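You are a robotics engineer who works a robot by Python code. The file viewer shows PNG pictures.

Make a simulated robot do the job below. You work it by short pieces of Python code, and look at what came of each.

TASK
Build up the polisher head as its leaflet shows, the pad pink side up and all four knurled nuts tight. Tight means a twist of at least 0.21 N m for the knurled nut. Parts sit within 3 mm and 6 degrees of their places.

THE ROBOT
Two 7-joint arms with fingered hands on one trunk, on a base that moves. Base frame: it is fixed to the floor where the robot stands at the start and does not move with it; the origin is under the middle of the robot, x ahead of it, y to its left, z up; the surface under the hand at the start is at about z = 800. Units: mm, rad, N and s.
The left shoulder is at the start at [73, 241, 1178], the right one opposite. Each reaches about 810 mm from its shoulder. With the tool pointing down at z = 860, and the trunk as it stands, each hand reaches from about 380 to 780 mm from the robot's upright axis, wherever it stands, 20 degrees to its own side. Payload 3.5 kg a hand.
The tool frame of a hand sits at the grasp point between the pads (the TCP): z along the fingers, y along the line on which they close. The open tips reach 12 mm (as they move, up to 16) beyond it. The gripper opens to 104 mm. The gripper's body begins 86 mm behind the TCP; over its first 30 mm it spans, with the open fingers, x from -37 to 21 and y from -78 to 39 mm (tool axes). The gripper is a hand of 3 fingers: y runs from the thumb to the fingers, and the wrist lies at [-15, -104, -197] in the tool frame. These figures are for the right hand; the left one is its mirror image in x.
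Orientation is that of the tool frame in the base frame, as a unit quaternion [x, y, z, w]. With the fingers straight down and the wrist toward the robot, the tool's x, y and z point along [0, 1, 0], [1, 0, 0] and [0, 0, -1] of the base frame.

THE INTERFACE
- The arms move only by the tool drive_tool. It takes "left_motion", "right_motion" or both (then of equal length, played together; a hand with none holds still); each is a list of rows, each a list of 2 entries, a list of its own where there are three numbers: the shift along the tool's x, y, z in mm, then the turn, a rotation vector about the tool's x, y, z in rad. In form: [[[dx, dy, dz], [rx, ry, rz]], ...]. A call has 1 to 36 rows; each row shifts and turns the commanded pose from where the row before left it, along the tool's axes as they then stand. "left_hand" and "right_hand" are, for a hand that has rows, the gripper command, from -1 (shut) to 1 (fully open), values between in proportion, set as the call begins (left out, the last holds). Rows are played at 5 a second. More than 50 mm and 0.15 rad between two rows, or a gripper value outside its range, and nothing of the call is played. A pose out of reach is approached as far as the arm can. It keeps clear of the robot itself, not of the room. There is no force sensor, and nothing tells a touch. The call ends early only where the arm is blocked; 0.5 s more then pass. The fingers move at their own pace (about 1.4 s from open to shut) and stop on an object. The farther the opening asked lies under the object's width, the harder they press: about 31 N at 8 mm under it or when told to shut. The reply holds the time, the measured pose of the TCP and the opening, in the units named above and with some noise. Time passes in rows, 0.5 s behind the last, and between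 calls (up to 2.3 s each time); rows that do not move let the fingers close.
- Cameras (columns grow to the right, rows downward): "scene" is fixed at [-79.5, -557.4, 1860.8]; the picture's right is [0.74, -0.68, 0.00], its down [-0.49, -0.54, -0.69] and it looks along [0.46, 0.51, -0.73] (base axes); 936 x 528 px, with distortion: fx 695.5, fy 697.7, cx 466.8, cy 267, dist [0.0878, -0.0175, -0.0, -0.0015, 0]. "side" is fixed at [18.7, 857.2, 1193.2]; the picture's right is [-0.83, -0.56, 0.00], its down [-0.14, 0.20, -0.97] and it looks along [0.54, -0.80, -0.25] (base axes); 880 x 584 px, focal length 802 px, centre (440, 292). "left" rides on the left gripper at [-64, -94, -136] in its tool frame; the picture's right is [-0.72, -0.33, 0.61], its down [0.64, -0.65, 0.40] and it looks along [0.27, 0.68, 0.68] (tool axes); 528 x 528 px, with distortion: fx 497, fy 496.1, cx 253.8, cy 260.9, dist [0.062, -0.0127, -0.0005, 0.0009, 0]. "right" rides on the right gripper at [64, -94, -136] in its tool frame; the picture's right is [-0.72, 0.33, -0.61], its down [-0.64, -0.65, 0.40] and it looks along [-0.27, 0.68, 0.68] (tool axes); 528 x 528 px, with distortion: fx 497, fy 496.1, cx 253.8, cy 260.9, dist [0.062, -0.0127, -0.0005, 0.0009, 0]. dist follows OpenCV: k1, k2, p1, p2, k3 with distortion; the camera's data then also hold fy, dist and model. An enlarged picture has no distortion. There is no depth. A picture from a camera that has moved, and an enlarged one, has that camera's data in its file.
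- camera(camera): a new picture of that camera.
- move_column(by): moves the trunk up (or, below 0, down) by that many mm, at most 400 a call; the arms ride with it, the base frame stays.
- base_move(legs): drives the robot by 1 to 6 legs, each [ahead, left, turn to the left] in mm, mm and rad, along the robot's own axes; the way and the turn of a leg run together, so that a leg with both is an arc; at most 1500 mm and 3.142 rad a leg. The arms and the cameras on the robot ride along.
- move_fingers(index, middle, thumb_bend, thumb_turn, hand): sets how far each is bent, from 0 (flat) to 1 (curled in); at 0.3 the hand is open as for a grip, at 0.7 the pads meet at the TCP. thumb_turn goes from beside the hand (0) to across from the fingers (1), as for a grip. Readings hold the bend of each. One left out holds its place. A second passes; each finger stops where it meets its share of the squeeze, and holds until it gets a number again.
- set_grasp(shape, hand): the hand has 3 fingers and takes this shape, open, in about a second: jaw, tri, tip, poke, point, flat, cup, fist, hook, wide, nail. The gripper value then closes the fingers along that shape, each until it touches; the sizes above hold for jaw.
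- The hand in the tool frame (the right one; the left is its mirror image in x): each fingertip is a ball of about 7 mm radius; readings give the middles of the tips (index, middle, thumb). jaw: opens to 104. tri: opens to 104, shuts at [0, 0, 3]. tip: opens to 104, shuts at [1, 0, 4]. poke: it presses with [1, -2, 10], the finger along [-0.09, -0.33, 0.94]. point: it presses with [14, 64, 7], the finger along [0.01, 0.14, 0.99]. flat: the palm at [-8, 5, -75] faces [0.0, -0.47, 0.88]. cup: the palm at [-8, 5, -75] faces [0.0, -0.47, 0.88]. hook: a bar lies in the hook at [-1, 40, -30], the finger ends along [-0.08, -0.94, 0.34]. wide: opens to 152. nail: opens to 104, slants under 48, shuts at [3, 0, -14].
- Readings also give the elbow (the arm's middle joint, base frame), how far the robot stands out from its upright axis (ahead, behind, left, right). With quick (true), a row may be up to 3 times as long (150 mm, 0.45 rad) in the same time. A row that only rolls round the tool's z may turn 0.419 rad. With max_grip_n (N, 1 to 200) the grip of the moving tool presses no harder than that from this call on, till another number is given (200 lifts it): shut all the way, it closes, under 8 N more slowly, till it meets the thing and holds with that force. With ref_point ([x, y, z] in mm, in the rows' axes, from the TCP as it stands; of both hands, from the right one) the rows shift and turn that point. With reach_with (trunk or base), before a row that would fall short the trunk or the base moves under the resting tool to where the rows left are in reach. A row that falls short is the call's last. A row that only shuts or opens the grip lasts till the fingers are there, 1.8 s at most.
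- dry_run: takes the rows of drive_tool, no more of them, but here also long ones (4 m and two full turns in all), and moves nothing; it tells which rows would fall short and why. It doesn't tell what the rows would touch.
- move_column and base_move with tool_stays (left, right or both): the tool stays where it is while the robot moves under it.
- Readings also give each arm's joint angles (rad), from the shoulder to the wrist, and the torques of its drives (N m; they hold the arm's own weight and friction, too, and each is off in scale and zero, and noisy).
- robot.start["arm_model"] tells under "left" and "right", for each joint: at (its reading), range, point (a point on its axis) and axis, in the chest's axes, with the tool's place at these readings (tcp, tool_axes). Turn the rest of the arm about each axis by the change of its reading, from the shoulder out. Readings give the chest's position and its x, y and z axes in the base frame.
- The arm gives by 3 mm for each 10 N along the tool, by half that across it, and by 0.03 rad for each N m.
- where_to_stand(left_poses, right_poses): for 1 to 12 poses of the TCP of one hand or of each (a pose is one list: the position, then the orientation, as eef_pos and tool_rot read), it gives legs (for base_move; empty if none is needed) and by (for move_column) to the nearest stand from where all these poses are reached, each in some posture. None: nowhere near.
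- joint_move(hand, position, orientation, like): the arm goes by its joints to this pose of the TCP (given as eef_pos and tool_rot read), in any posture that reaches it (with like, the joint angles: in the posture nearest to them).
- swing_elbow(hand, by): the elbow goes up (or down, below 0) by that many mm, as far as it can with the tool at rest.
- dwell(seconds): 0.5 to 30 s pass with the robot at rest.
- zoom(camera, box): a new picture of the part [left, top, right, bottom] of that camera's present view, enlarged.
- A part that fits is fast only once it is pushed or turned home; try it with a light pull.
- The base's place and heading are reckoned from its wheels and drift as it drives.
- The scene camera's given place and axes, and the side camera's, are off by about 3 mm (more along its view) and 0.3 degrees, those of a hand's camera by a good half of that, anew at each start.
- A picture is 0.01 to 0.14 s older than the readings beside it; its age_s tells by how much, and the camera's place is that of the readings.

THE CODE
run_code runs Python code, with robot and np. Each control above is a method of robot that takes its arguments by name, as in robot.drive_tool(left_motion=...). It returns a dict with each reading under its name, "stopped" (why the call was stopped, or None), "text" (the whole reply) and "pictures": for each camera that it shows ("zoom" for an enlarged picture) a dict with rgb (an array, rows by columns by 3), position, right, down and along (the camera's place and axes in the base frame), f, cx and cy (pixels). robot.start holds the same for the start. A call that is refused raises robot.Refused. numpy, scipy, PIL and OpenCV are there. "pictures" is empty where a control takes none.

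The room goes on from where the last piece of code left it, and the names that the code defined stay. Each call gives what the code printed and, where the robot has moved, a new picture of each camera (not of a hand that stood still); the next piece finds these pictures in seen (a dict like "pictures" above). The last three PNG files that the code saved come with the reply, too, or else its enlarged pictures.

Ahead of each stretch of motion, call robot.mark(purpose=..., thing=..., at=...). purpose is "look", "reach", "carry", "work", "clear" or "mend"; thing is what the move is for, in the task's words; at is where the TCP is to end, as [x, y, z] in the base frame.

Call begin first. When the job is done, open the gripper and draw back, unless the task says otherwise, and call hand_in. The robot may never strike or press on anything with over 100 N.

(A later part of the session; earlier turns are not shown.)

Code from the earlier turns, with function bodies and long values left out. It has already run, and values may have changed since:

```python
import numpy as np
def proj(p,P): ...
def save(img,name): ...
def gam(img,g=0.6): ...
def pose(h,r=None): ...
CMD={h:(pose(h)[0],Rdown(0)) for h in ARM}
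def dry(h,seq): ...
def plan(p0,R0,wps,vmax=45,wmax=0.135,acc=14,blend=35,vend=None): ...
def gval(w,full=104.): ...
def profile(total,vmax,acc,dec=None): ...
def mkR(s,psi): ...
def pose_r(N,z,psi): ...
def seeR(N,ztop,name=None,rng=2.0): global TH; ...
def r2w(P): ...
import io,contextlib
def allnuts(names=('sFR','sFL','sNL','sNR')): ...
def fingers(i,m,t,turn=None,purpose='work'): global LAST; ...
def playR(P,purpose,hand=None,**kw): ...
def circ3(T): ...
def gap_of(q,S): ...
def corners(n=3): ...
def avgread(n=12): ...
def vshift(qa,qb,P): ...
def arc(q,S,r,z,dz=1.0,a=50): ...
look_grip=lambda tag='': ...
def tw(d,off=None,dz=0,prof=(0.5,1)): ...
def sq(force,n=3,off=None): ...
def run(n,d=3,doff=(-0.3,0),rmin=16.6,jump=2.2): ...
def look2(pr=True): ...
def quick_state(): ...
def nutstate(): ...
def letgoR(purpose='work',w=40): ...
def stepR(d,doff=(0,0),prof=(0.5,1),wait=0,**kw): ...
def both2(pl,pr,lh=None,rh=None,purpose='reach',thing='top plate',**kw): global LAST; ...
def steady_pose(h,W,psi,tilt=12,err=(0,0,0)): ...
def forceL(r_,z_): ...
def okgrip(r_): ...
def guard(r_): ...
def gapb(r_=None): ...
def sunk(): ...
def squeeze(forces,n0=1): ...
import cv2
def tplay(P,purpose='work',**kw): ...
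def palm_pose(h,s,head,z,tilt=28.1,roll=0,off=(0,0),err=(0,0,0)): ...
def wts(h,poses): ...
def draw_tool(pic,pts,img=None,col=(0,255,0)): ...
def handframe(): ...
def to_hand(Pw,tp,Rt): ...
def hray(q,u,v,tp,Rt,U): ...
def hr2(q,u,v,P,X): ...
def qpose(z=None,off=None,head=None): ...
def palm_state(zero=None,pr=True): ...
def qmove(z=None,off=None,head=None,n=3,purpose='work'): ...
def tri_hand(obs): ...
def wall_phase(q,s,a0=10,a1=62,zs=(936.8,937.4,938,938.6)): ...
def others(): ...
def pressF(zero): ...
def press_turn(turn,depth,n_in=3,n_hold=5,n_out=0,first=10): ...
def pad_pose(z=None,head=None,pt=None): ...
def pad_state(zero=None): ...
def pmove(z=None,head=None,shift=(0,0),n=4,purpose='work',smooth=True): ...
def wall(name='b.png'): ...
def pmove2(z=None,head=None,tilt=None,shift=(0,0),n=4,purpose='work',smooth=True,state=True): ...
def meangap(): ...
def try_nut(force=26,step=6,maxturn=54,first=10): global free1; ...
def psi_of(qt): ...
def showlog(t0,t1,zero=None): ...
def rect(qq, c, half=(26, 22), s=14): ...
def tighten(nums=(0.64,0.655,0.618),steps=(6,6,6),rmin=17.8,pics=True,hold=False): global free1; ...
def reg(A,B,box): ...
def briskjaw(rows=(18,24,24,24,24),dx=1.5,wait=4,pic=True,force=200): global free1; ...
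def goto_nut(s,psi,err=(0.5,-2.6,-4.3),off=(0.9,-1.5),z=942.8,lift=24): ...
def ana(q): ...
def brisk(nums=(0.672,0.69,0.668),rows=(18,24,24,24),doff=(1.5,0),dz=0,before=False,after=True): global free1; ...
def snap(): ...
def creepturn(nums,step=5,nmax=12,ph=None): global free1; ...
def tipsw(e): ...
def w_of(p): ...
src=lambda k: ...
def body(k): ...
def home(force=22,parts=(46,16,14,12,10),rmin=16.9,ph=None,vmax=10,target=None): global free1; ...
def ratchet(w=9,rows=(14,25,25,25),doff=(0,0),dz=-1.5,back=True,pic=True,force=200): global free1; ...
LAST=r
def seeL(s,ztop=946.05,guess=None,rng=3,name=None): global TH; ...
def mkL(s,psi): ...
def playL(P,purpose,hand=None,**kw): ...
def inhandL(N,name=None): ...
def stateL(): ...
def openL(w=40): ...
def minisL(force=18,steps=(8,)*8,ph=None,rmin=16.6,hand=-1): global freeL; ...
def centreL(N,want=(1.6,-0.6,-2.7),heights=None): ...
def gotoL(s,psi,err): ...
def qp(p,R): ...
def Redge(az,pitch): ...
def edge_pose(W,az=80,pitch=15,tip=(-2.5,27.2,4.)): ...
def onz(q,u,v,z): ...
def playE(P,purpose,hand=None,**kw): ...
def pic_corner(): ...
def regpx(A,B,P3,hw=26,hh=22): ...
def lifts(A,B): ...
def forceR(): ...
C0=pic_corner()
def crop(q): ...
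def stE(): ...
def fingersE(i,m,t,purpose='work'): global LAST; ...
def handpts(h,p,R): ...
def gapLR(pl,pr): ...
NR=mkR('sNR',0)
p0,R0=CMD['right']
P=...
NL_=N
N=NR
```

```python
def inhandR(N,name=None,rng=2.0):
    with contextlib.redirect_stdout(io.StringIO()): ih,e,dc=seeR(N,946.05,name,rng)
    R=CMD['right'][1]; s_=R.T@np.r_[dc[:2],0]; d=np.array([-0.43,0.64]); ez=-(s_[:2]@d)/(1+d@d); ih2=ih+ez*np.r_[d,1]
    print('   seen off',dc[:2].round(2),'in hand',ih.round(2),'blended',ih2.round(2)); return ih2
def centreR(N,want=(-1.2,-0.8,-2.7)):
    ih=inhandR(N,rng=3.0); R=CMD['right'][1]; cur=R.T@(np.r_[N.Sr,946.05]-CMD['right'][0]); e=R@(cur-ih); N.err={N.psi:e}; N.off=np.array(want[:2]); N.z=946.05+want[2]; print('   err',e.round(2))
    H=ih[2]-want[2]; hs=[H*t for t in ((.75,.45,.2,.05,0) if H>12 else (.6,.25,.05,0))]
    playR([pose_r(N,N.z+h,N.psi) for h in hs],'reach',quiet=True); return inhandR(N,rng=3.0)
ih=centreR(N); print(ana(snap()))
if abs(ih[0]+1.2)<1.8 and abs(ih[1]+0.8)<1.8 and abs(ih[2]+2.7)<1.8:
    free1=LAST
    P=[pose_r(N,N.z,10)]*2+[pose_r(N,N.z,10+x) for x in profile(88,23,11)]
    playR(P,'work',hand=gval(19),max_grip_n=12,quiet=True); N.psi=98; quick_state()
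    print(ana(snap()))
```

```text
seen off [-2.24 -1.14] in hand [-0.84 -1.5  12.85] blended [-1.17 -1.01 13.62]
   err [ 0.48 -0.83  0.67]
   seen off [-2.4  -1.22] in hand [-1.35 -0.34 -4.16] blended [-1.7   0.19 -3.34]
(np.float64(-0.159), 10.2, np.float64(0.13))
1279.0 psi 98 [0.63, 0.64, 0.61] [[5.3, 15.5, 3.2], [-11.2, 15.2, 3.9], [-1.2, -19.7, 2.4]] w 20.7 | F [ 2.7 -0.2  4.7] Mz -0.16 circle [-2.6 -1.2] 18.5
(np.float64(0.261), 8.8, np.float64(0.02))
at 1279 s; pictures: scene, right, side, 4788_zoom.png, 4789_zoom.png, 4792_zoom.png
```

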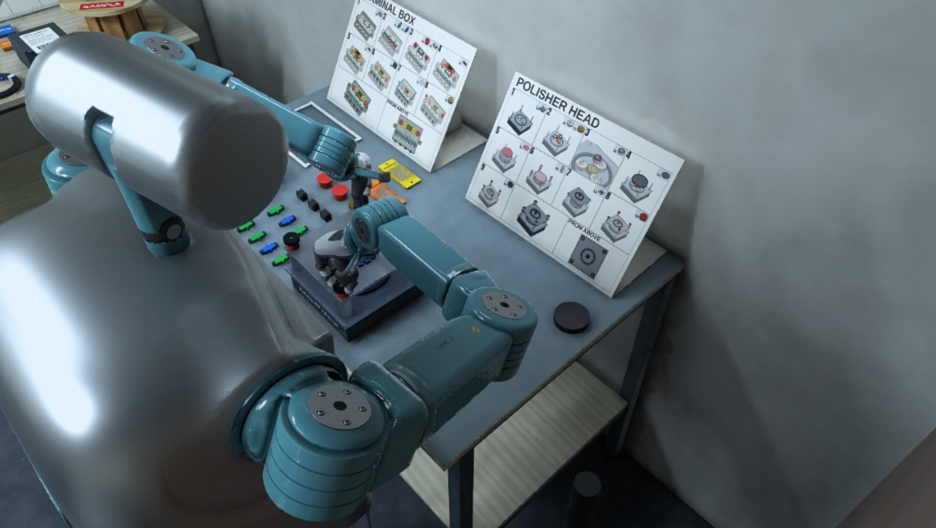

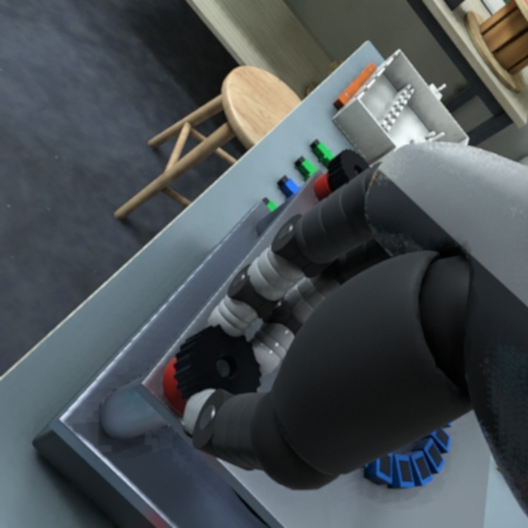

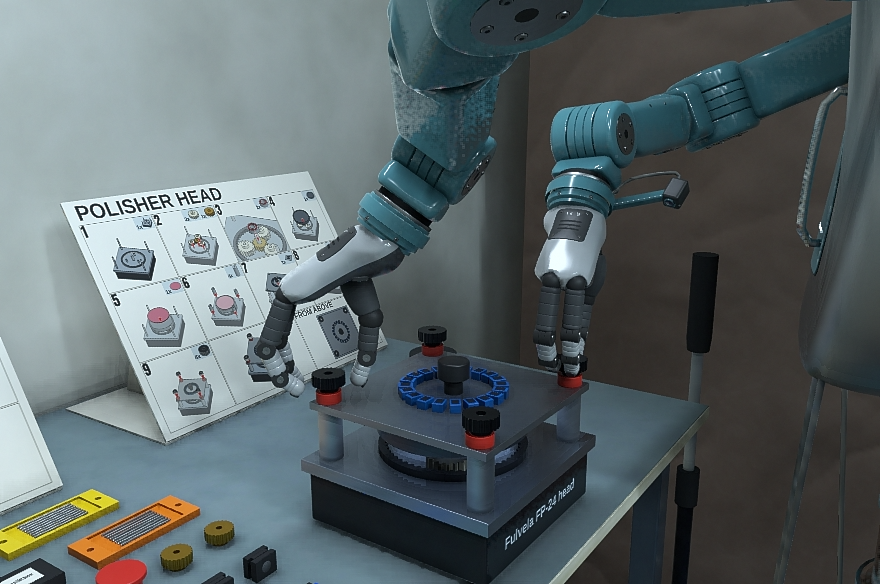

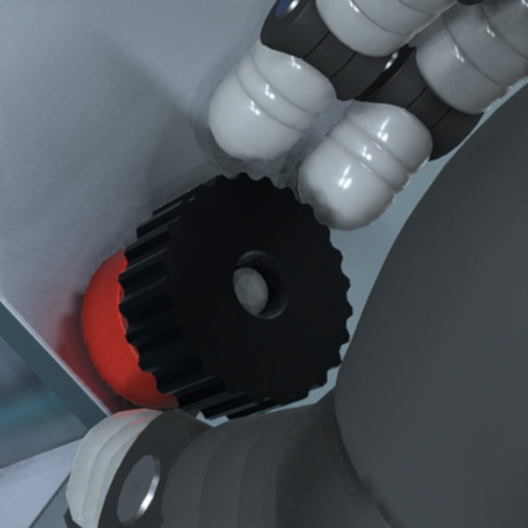

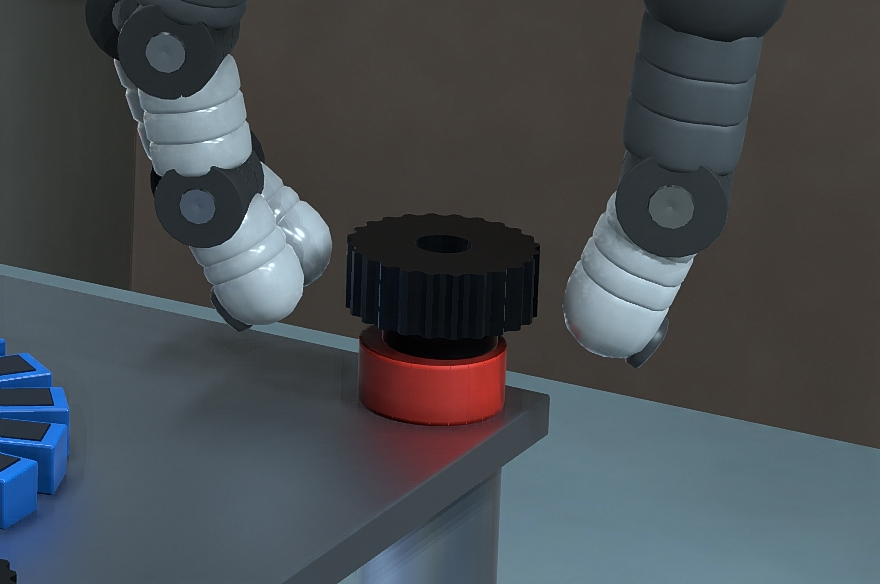

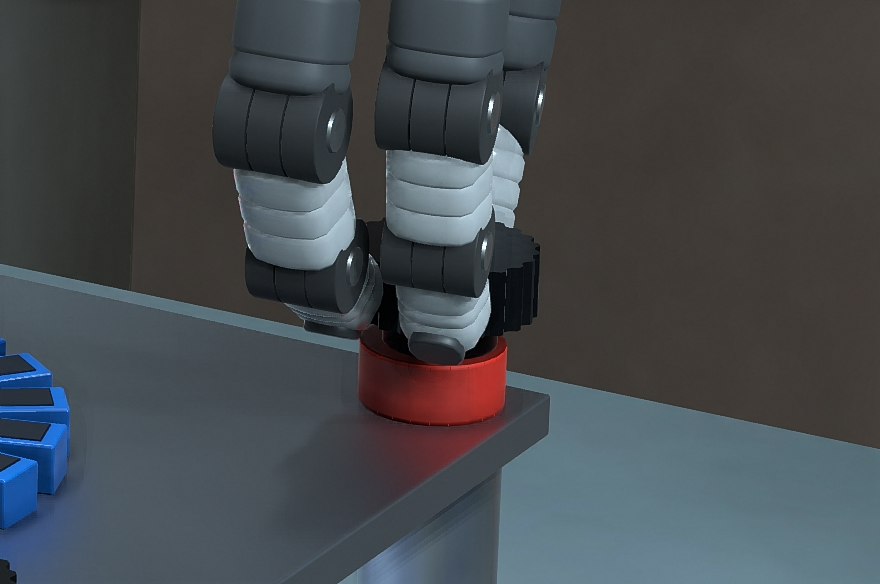

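```python
C1=pic_corner(); print(lifts(C0,C1))
def edgeNR(A,B): return [regpx(A,B,p,16,16) for p in ([306.5,185.5,946],[306.5,185.5,936])]
print(edgeNR(C0,C1))
allnuts(('sFR','sFL','sNL'))
img=gam(C1['rgb'],.6).copy()
for p in ([306.5,185.5,946],[306.5,185.5,936]):
    u,v=np.round(proj(C1,np.array(p,float))).astype(int); cv2.rectangle(img,(u-16,v-16),(u+16,v+16),(0,255,0),1)
save(img,'c1.png')
```

```text
{'plate': (0.155, -0.03), 'flange': (0.022, -0.044), 'nut': (nan, nan)}
[(0.022, -0.082), (0.002, -0.074)]
1279.0 {'sFR': (np.float64(-0.121), (9.3, 0.088)), 'sFL': (np.float64(-0.038), (10.1, 0.136)), 'sNL': (np.float64(-0.076), (14.8, 0.169))}
at 1284 s; pictures: c1.png
```

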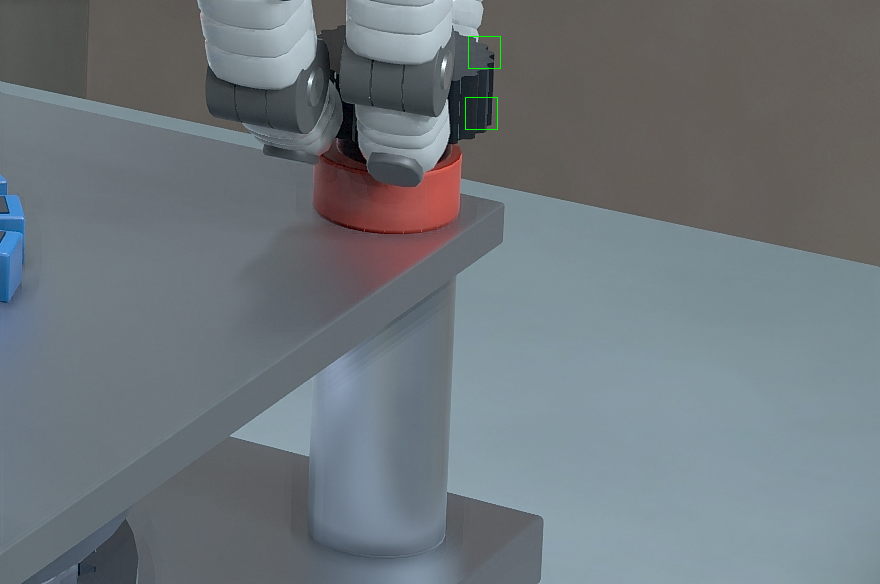

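```python
P=[pose_r(N,N.z,98)]*2+[pose_r(N,N.z,98-x) for x in profile(88,22,9)]
playR(P,'work',hand=gval(40),max_grip_n=200,quiet=True); N.psi=10
print(ana(snap())); print(lifts(C0,pic_corner())); allnuts(); print(inhandR(N,rng=3.0))
```

```text
(np.float64(-0.151), 10.2, np.float64(0.12))
{'plate': (0.213, -0.006), 'flange': (0.028, -0.043), 'nut': (0.007, -0.005)}
1289.6 {'sFR': (np.float64(-0.089), (10.9, 0.088)), 'sFL': (np.float64(-0.011), (10.9, 0.14)), 'sNL': (np.float64(-0.048), (14.8, 0.166)), 'sNR': (np.float64(-0.149), (10.3, 0.116))}
   seen off [-0.24 -2.34] in hand [-1.95 -0.09 -1.51] blended [-1.8  -0.32 -1.86]
[-1.8  -0.32 -1.86]
at 1290 s; pictures: scene, right, side, 4824_zoom.png, 4826_zoom.png, 4828_zoom.png
```

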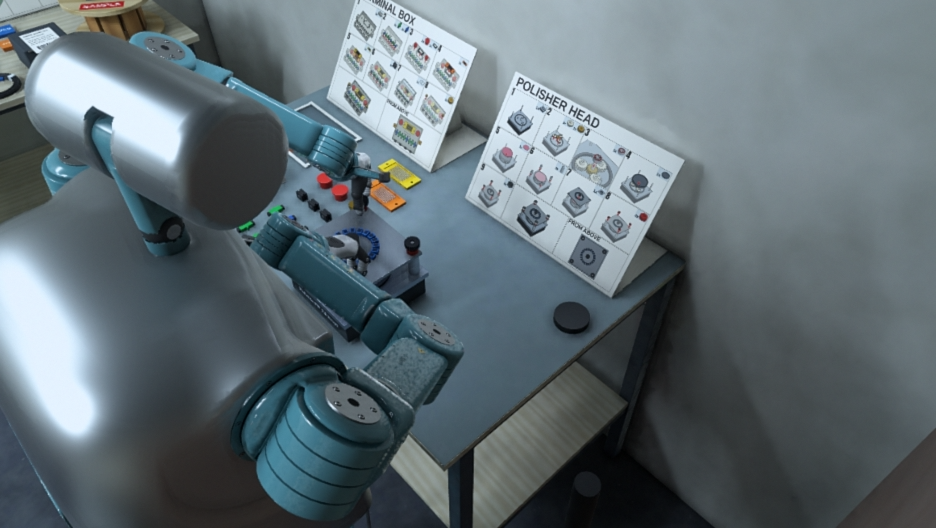

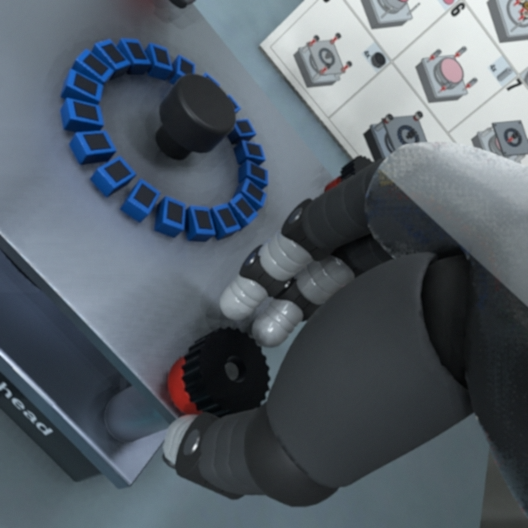

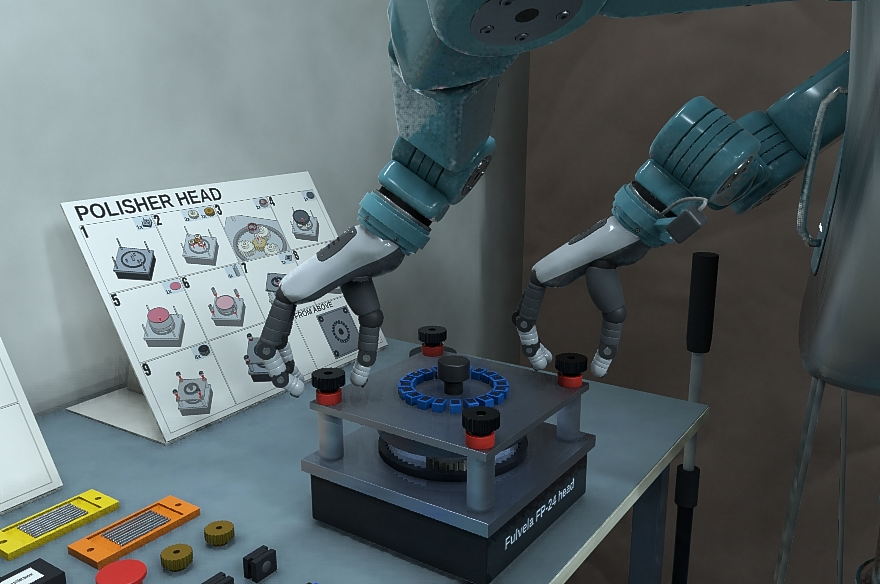

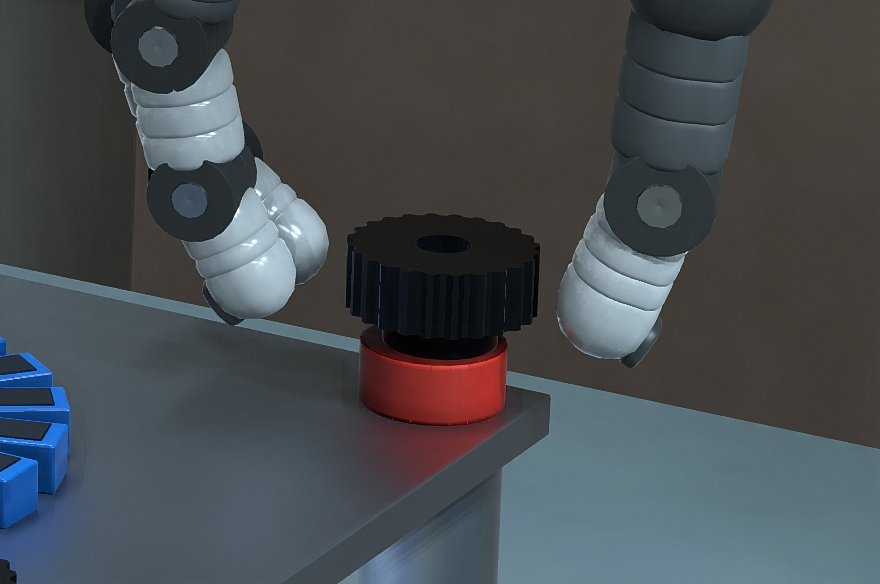

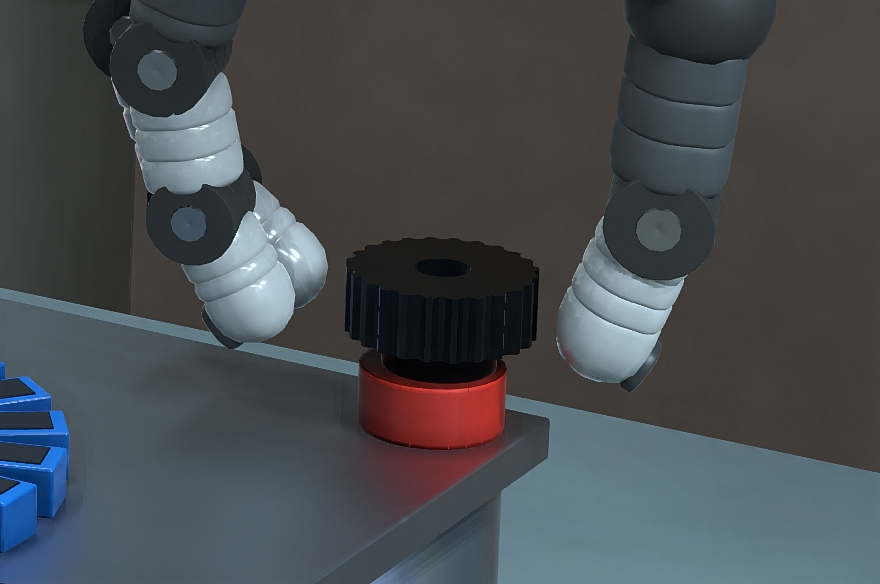

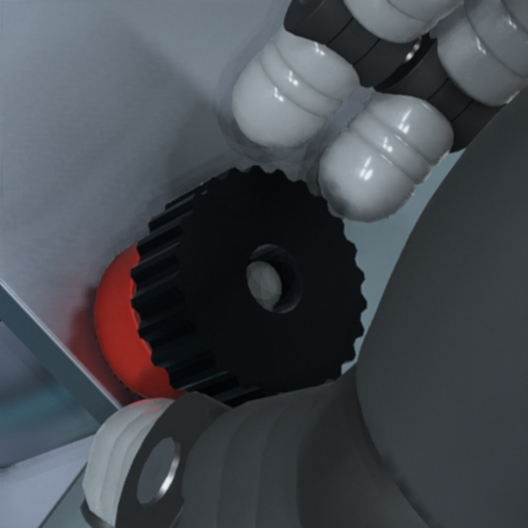

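```python
ih=np.array([-1.8,-0.32,-1.86]); R=CMD['right'][1]; cur=R.T@(np.r_[N.Sr,946.05]-CMD['right'][0]); N.err={10:R@(cur-ih)}; N.off=np.array([-1.3,-0.8]); N.z=946.05-2.5
free1=LAST; fingers(0.668,0.68,0.66); w,c_,r_=quick_state()
if w[2]<14 and LAST['right_fingertips'][2][1]<-8:
    playR([pose_r(N,N.z,10+x) for x in (18,42,66)],'work',quiet=True,quick=True); N.psi=76; w,c_,r_=quick_state()
if LAST['right_fingertips'][2][1]>-7:
    p0,R0=CMD['right']; playR([(p0+[0,0,h],R0) for h in (6,15,24)],'mend',quiet=True); print('thumb off, lifted')
letgoR(); print(ana(snap())); C1=pic_corner(); print(lifts(C0,C1),edgeNR(C0,C1)); allnuts()
```

```text
1290.6 [0.62, 0.66, 0.65, 1.0] [[7.0, 15.7, 4.7], [-11.5, 12.3, 4.4], [-0.8, -18.1, 3.6]] w 19.5 err [ 1.7 -2.8  4.6]
1290.6 psi 10 [0.62, 0.66, 0.65] [[7.0, 15.7, 4.7], [-11.5, 12.3, 4.4], [-0.8, -18.1, 3.6]] w 19.5 | F [ 6.9  2.1 10.4] Mz -0.03 circle [ 0.4 -0.6] 17.6
1291.9 psi 76 [0.63, 0.66, 0.66] [[7.7, 14.1, 4.7], [-12.1, 12.0, 5.4], [2.5, -16.8, 3.5]] w 16.5 | F [ 0.8  6.4 12.8] Mz -0.06 circle [-0.8 -0.4] 16.8
(np.float64(-0.158), 10.2, np.float64(0.12))
{'plate': (0.225, 0.027), 'flange': (0.024, -0.047), 'nut': (-0.004, -0.0)} [(-0.026, 0.003), (0.009, -0.049)]
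1292.8 {'sFR': (np.float64(-0.086), (11.9, 0.084)), 'sFL': (np.float64(-0.011), (11.5, 0.14)), 'sNL': (np.float64(-0.047), (14.8, 0.165)), 'sNR': (np.float64(-0.15), (10.1, 0.122))}
at 1293 s; pictures: scene, right, side, 4848_zoom.png, 4850_zoom.png, 4852_zoom.png
```

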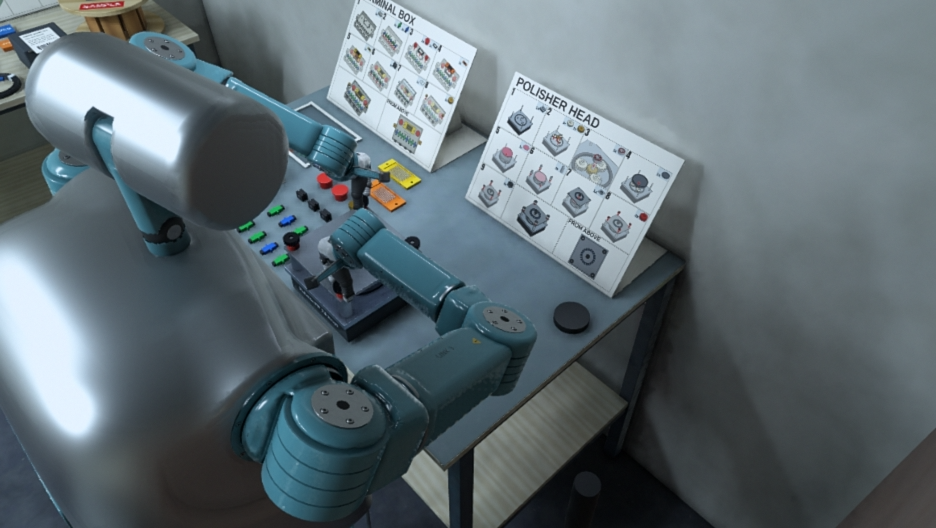

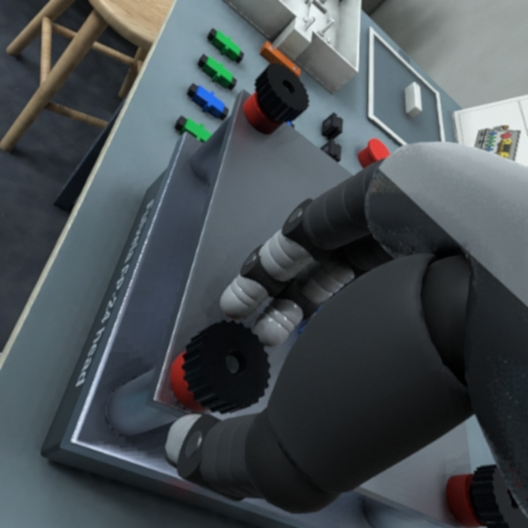

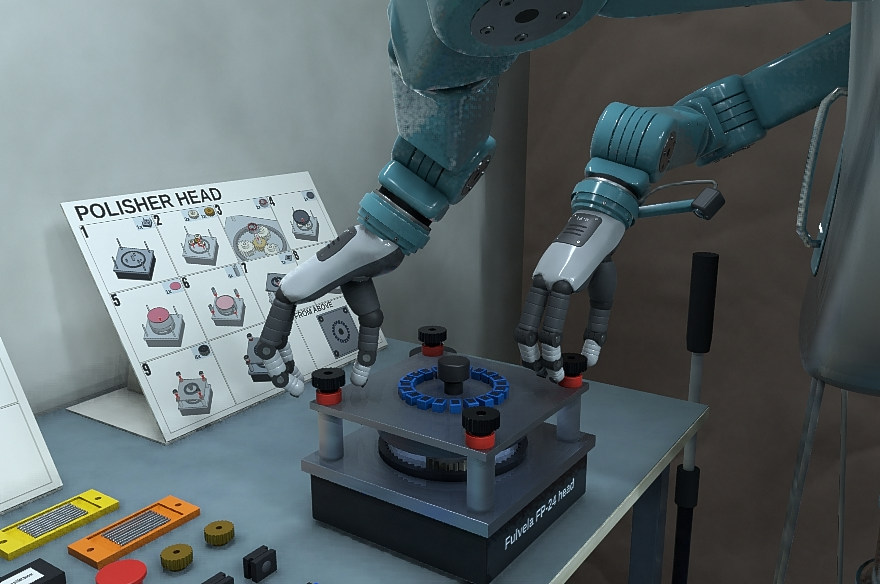

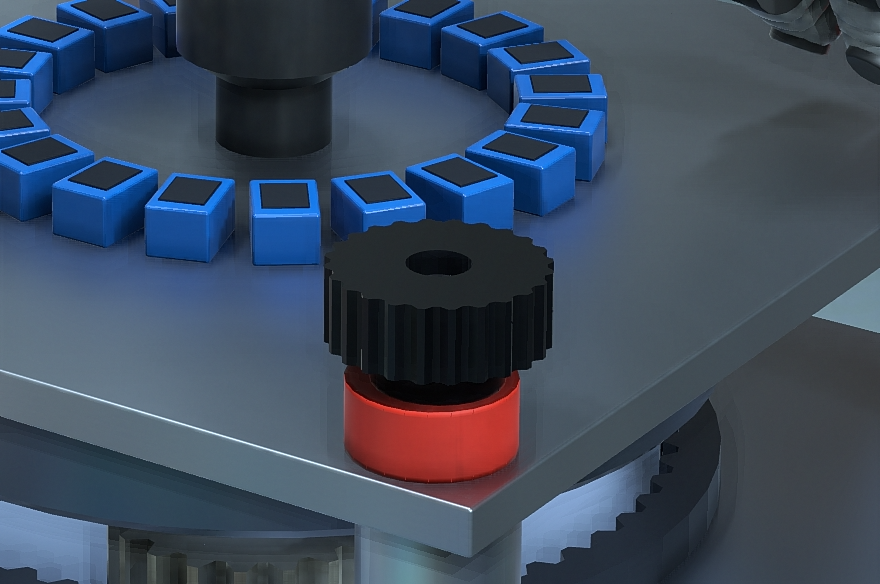

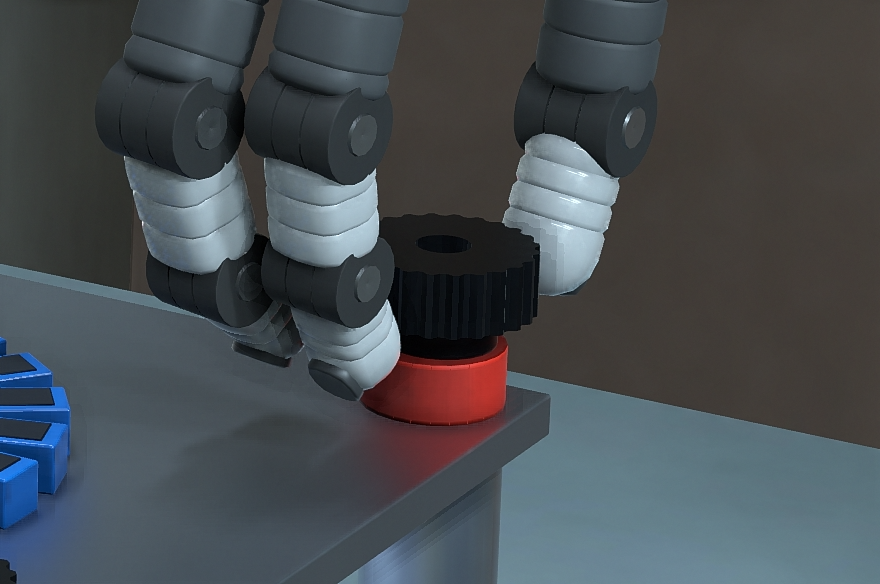

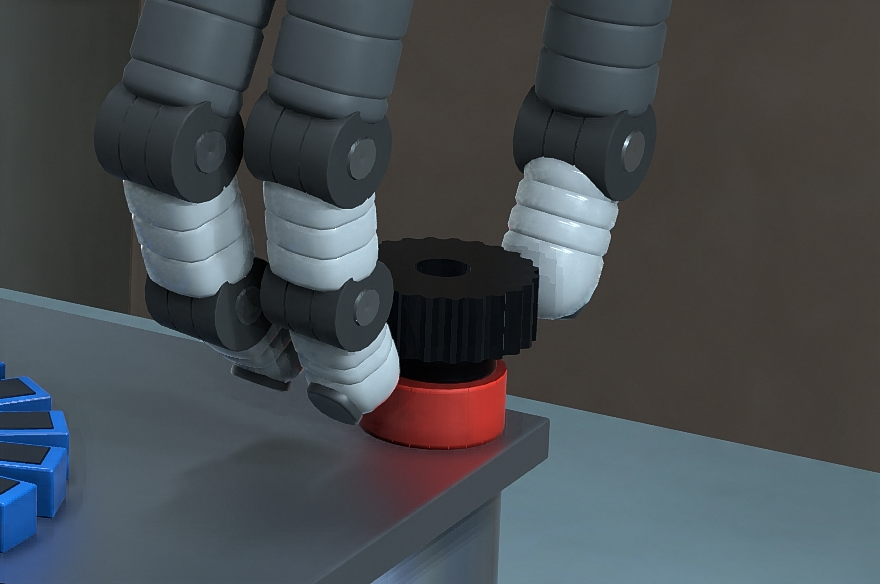

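```python
NR=N; N=NL_
print([l for l in LAST['text'].split('\n') if 'allow' in l])
for psi in (-60,-30,0,45,80,110,130): print(psi,round(gapLR(pose_r(N,N.z,psi),CMD['right'])),end=' | ')
print()
print(dry('left',[pose_r(N,N.z,x) for x in range(55,146,15)])['text'][:700])
print(dry('left',[pose_r(N,N.z,x) for x in range(35,-80,-15)])['text'][:300])
print(inhandL(N),(pose('left')[0]-CMD['left'][0]).round(1),LAST['left_joint angles'])
```

```text
["right joints allow a turn about the tool's z of: [1.047, -1.222]"]
-60 125 | -30 72 | 0 44 | 45 68 | 80 84 | 110 119 | 130 128 | 
every row is in reach
left fingertips at the last pose, as now bent (base frame): [[462.0, 373.0, 938.0], [452.0, 359.0, 938.0], [503.0, 337.0, 939.0]]
every row is in reach
left fingertips at the last pose, as now bent (base frame): [[482.0, 323.0, 938.0], [498.0, 329.0, 938.0], [469.0, 376.0, 939.0]]
seen off [0.01 0.79] res 0.06 in hand [ 1.9  -0.78 -2.97] tcp err [-0.73  0.27  0.81]
   in hand (blended) [ 2.07 -0.53 -2.57]
[ 2.07 -0.53 -2.57] [-0.9  0.7  0.1] [1.559, 0.997, -1.993, 1.897, 0.703, -1.323, 1.986]
at 1293 s; pictures: scene, side, 4857_zoom.png
```

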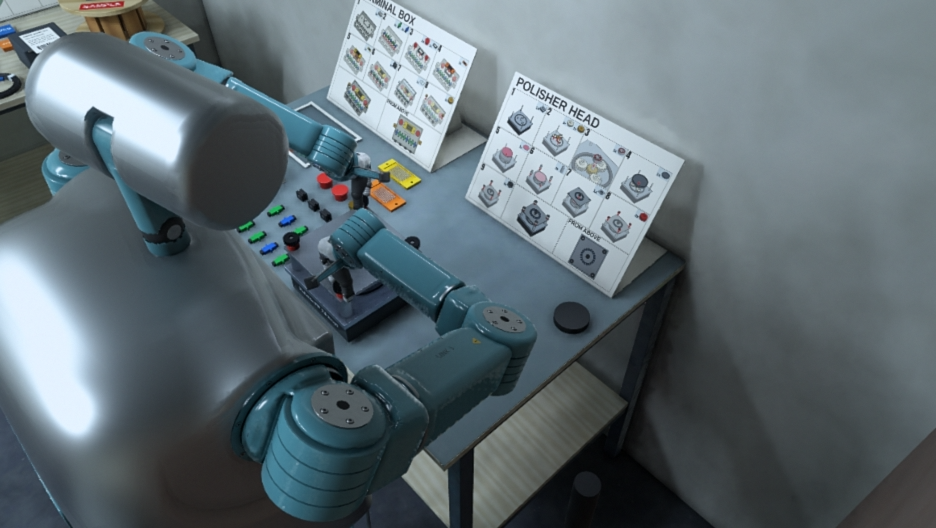

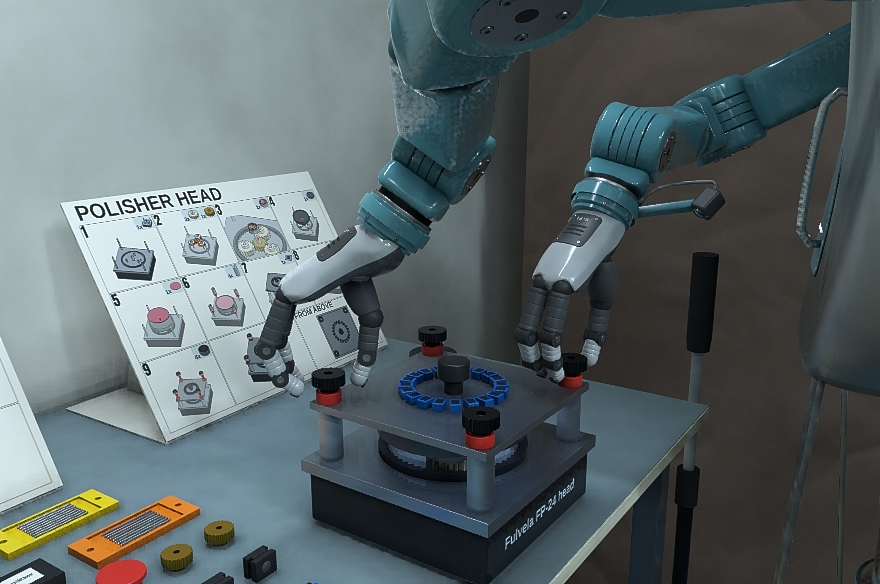

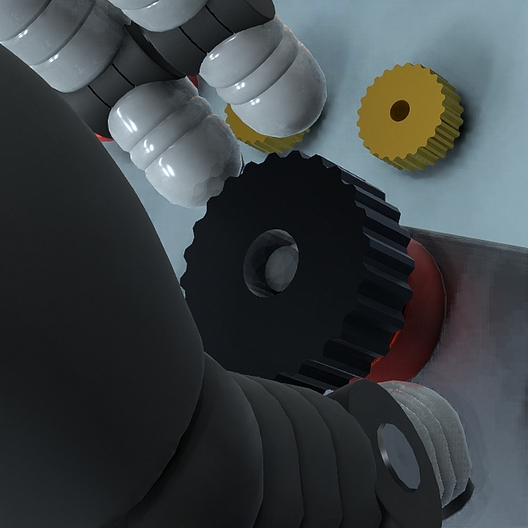

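```python
z0=N.z; pr=profile(60,20,8)
playL([pose_r(N,z0-2.2*x/60,45-x) for x in pr],'reach'); N.psi=-15; N.z=z0-2.2
ih=inhandL(N)
R=CMD['left'][1]; cur=R.T@(np.r_[N.Sr,946.05]-CMD['left'][0]); N.err[-15]=R@(cur-ih); print(N.err)
N.off=np.array([1.3,-0.5]); freeL=LAST
P=[pose_r(N,N.z,-15+x) for x in (0,10,32,56,80)]
playL(P,'work',hand=gval(19),max_grip_n=18,quick=True); N.psi=65; w,c_,r_=stateL(); print((pose('left')[0]-CMD['left'][0]).round(1),LAST['stopped']); qh=snap()
if LAST['left_fingertips'][2][1]>-7:
    p0,R0=CMD['left']; playL([(p0+[0,0,h],R0) for h in (6,15,24)],'mend'); print('   thumb off, lifted')
openL(); print('held',ana(qh),'released',ana(snap())); allnuts()
```

```text
seen off [-0.75 -0.54] res 0.03 in hand [ 0.91 -2.02 -5.79] tcp err [-0.05 -0.74  0.2 ]
   in hand (blended) [ 1.11 -1.72 -5.33]
{45: array([-1.53,  1.09,  1.08]), -15: array([-0.17,  1.44,  0.65])}
1296.2 psi 65 [[-5.9, 11.0, 2.5], [11.5, 17.3, 4.3], [-1.4, -11.7, -0.2]] w 22.2 | F [ 7.  1. 14.] Mz 0.01 [7.3 1.8] 16.1
[ 4.1 -3.5  8.6] None
held (np.float64(-0.017), 4.1, np.float64(0.09)) released (np.float64(-0.003), 4.1, np.float64(0.16))
1297.8 {'sFR': (np.float64(-0.086), (12.1, 0.08)), 'sFL': (np.float64(-0.001), (4.0, 0.155)), 'sNL': (np.float64(-0.048), (14.8, 0.167)), 'sNR': (np.float64(-0.147), (9.9, 0.108))}
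at 1298 s; pictures: scene, left, side, 4880_zoom.png, 4882_zoom.png, 4884_zoom.png
```

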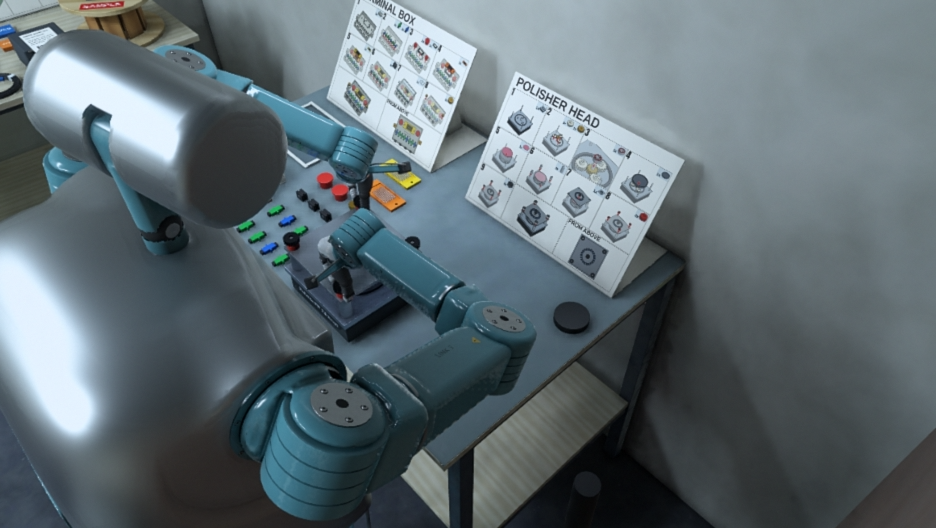

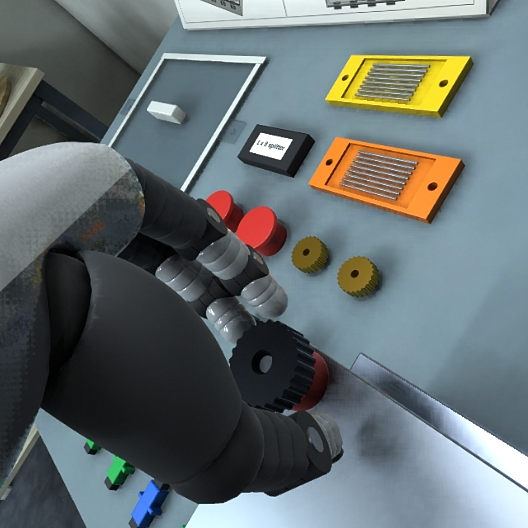

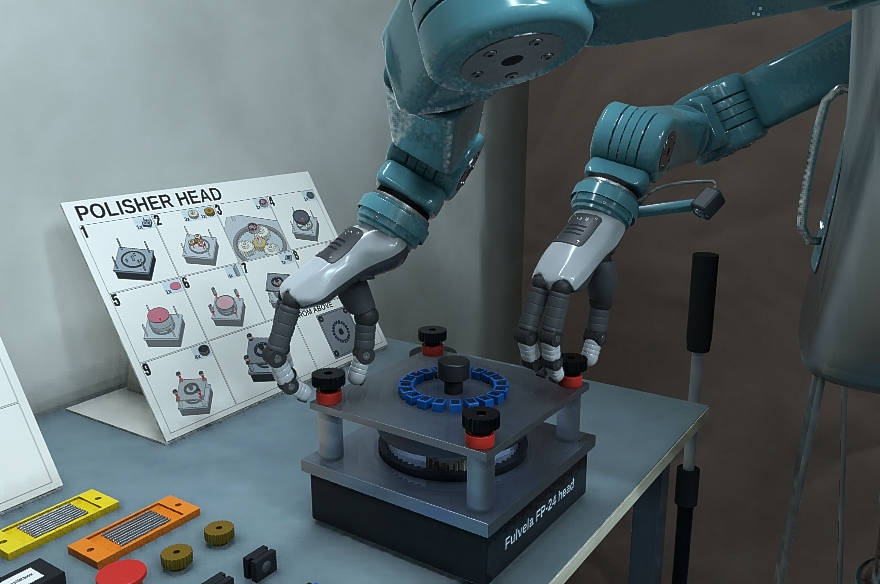

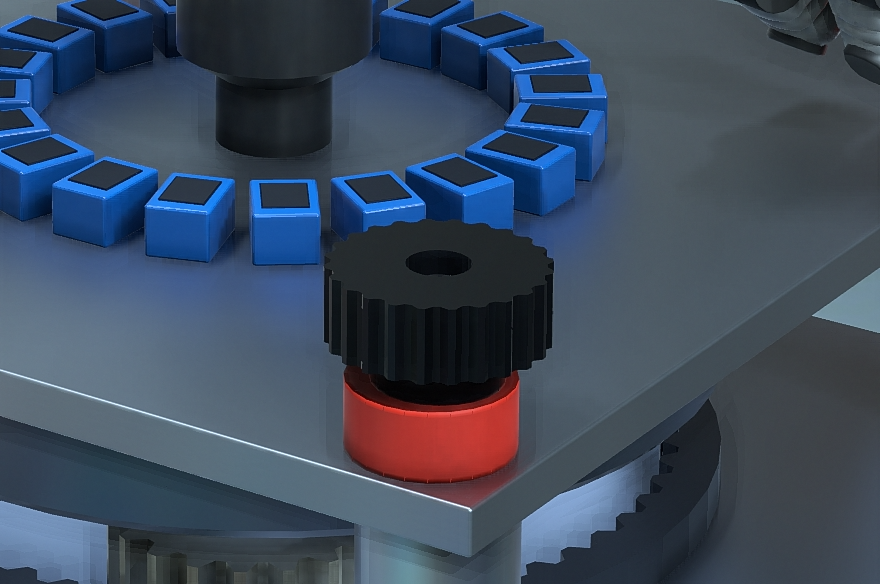

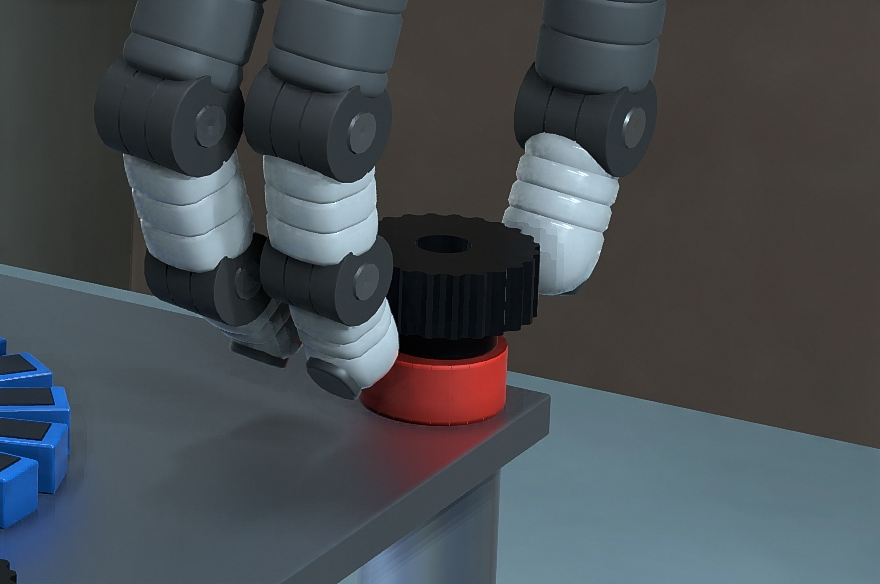

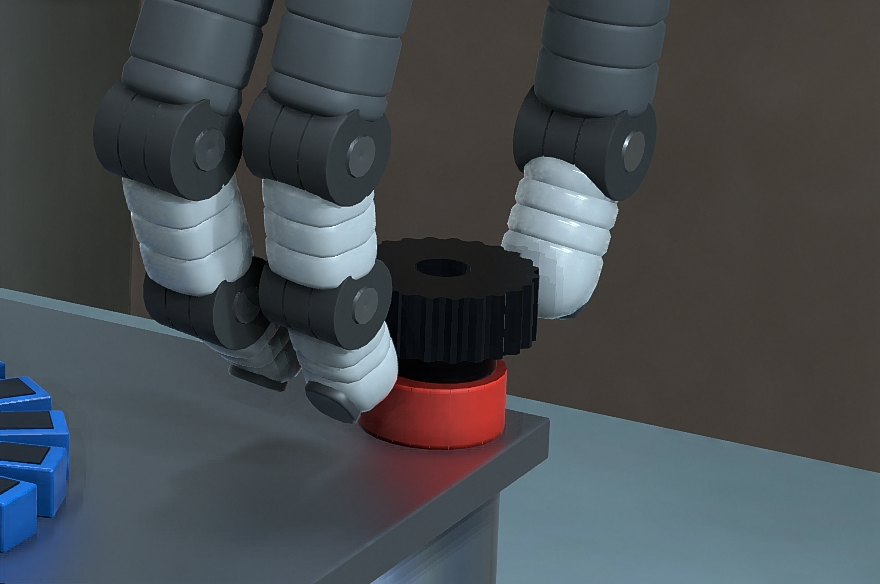

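```python
save(gam(qh['rgb'],.6),'heldFL.png')
ih=inhandL(N); R=CMD['left'][1]; cur=R.T@(np.r_[N.Sr,946.05]-CMD['left'][0]); N.err[65]=R@(cur-ih); print({k:v.round(2) for k,v in N.err.items()},(pose('left')[0]-CMD['left'][0]).round(1))
z0=N.z; N.z=946.05-8.5; pr=profile(80,22,9)
playL([pose_r(N,z0+(N.z-z0)*x/80,65-x) for x in pr],'reach'); N.psi=-15
ih=inhandL(N); freeL=LAST
if abs(ih[0]-1.3)<2 and abs(ih[1]+.5)<2 and abs(ih[2]+8.5)<2:
    P=[pose_r(N,N.z,-15+x) for x in (0,10,32,56,80)]
    playL(P,'work',hand=gval(17),max_grip_n=18,quick=True); N.psi=65; w,c_,r_=stateL(); print((pose('left')[0]-CMD['left'][0]).round(1),LAST['stopped']); qh=snap()
    if LAST['left_fingertips'][2][1]>-7:
        p0,R0=CMD['left']; playL([(p0+[0,0,h],R0) for h in (6,15,24)],'mend'); print('   thumb off, lifted')
    openL(); print('held',ana(qh),'released',ana(snap())); allnuts(); save(gam(qh['rgb'],.6),'heldFL2.png')
```

```text
seen off [0.08 0.65] res 0.05 in hand [ 1.42 -0.77 -6.43] tcp err [-0.7   0.19 -0.45]
   in hand (blended) [ 1.66 -0.41 -5.87]
{45: array([-1.53,  1.09,  1.08]), -15: array([-0.17,  1.44,  0.65]), 65: array([-1.23,  0.86,  0.12])} [-0.6 -0.   0. ]
seen off [0.39 0.52] res 0.06 in hand [ 1.51  0.16 -8.84] tcp err [0.08 0.16 0.32]
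   in hand (blended) [ 1.41  0.02 -9.06]
1301.9 psi 65 [[-7.5, 14.1, 3.9], [12.1, 15.2, 4.4], [-1.1, -16.5, 2.9]] w 16.1 | F [ 2.  1. -5.] Mz 0.00 [3.1 0.3] 17.4
[-0.5 -1.4 -2.1] None
held (np.float64(0.253), 5.5, np.float64(0.13)) released (np.float64(0.253), 5.4, np.float64(0.15))
1303.2 {'sFR': (np.float64(-0.076), (12.9, 0.079)), 'sFL': (np.float64(0.252), (5.4, 0.151)), 'sNL': (np.float64(-0.038), (14.8, 0.166)), 'sNR': (np.float64(-0.161), (10.3, 0.12))}
at 1303 s; pictures: scene, left, side, heldFL.png, heldFL2.png
```

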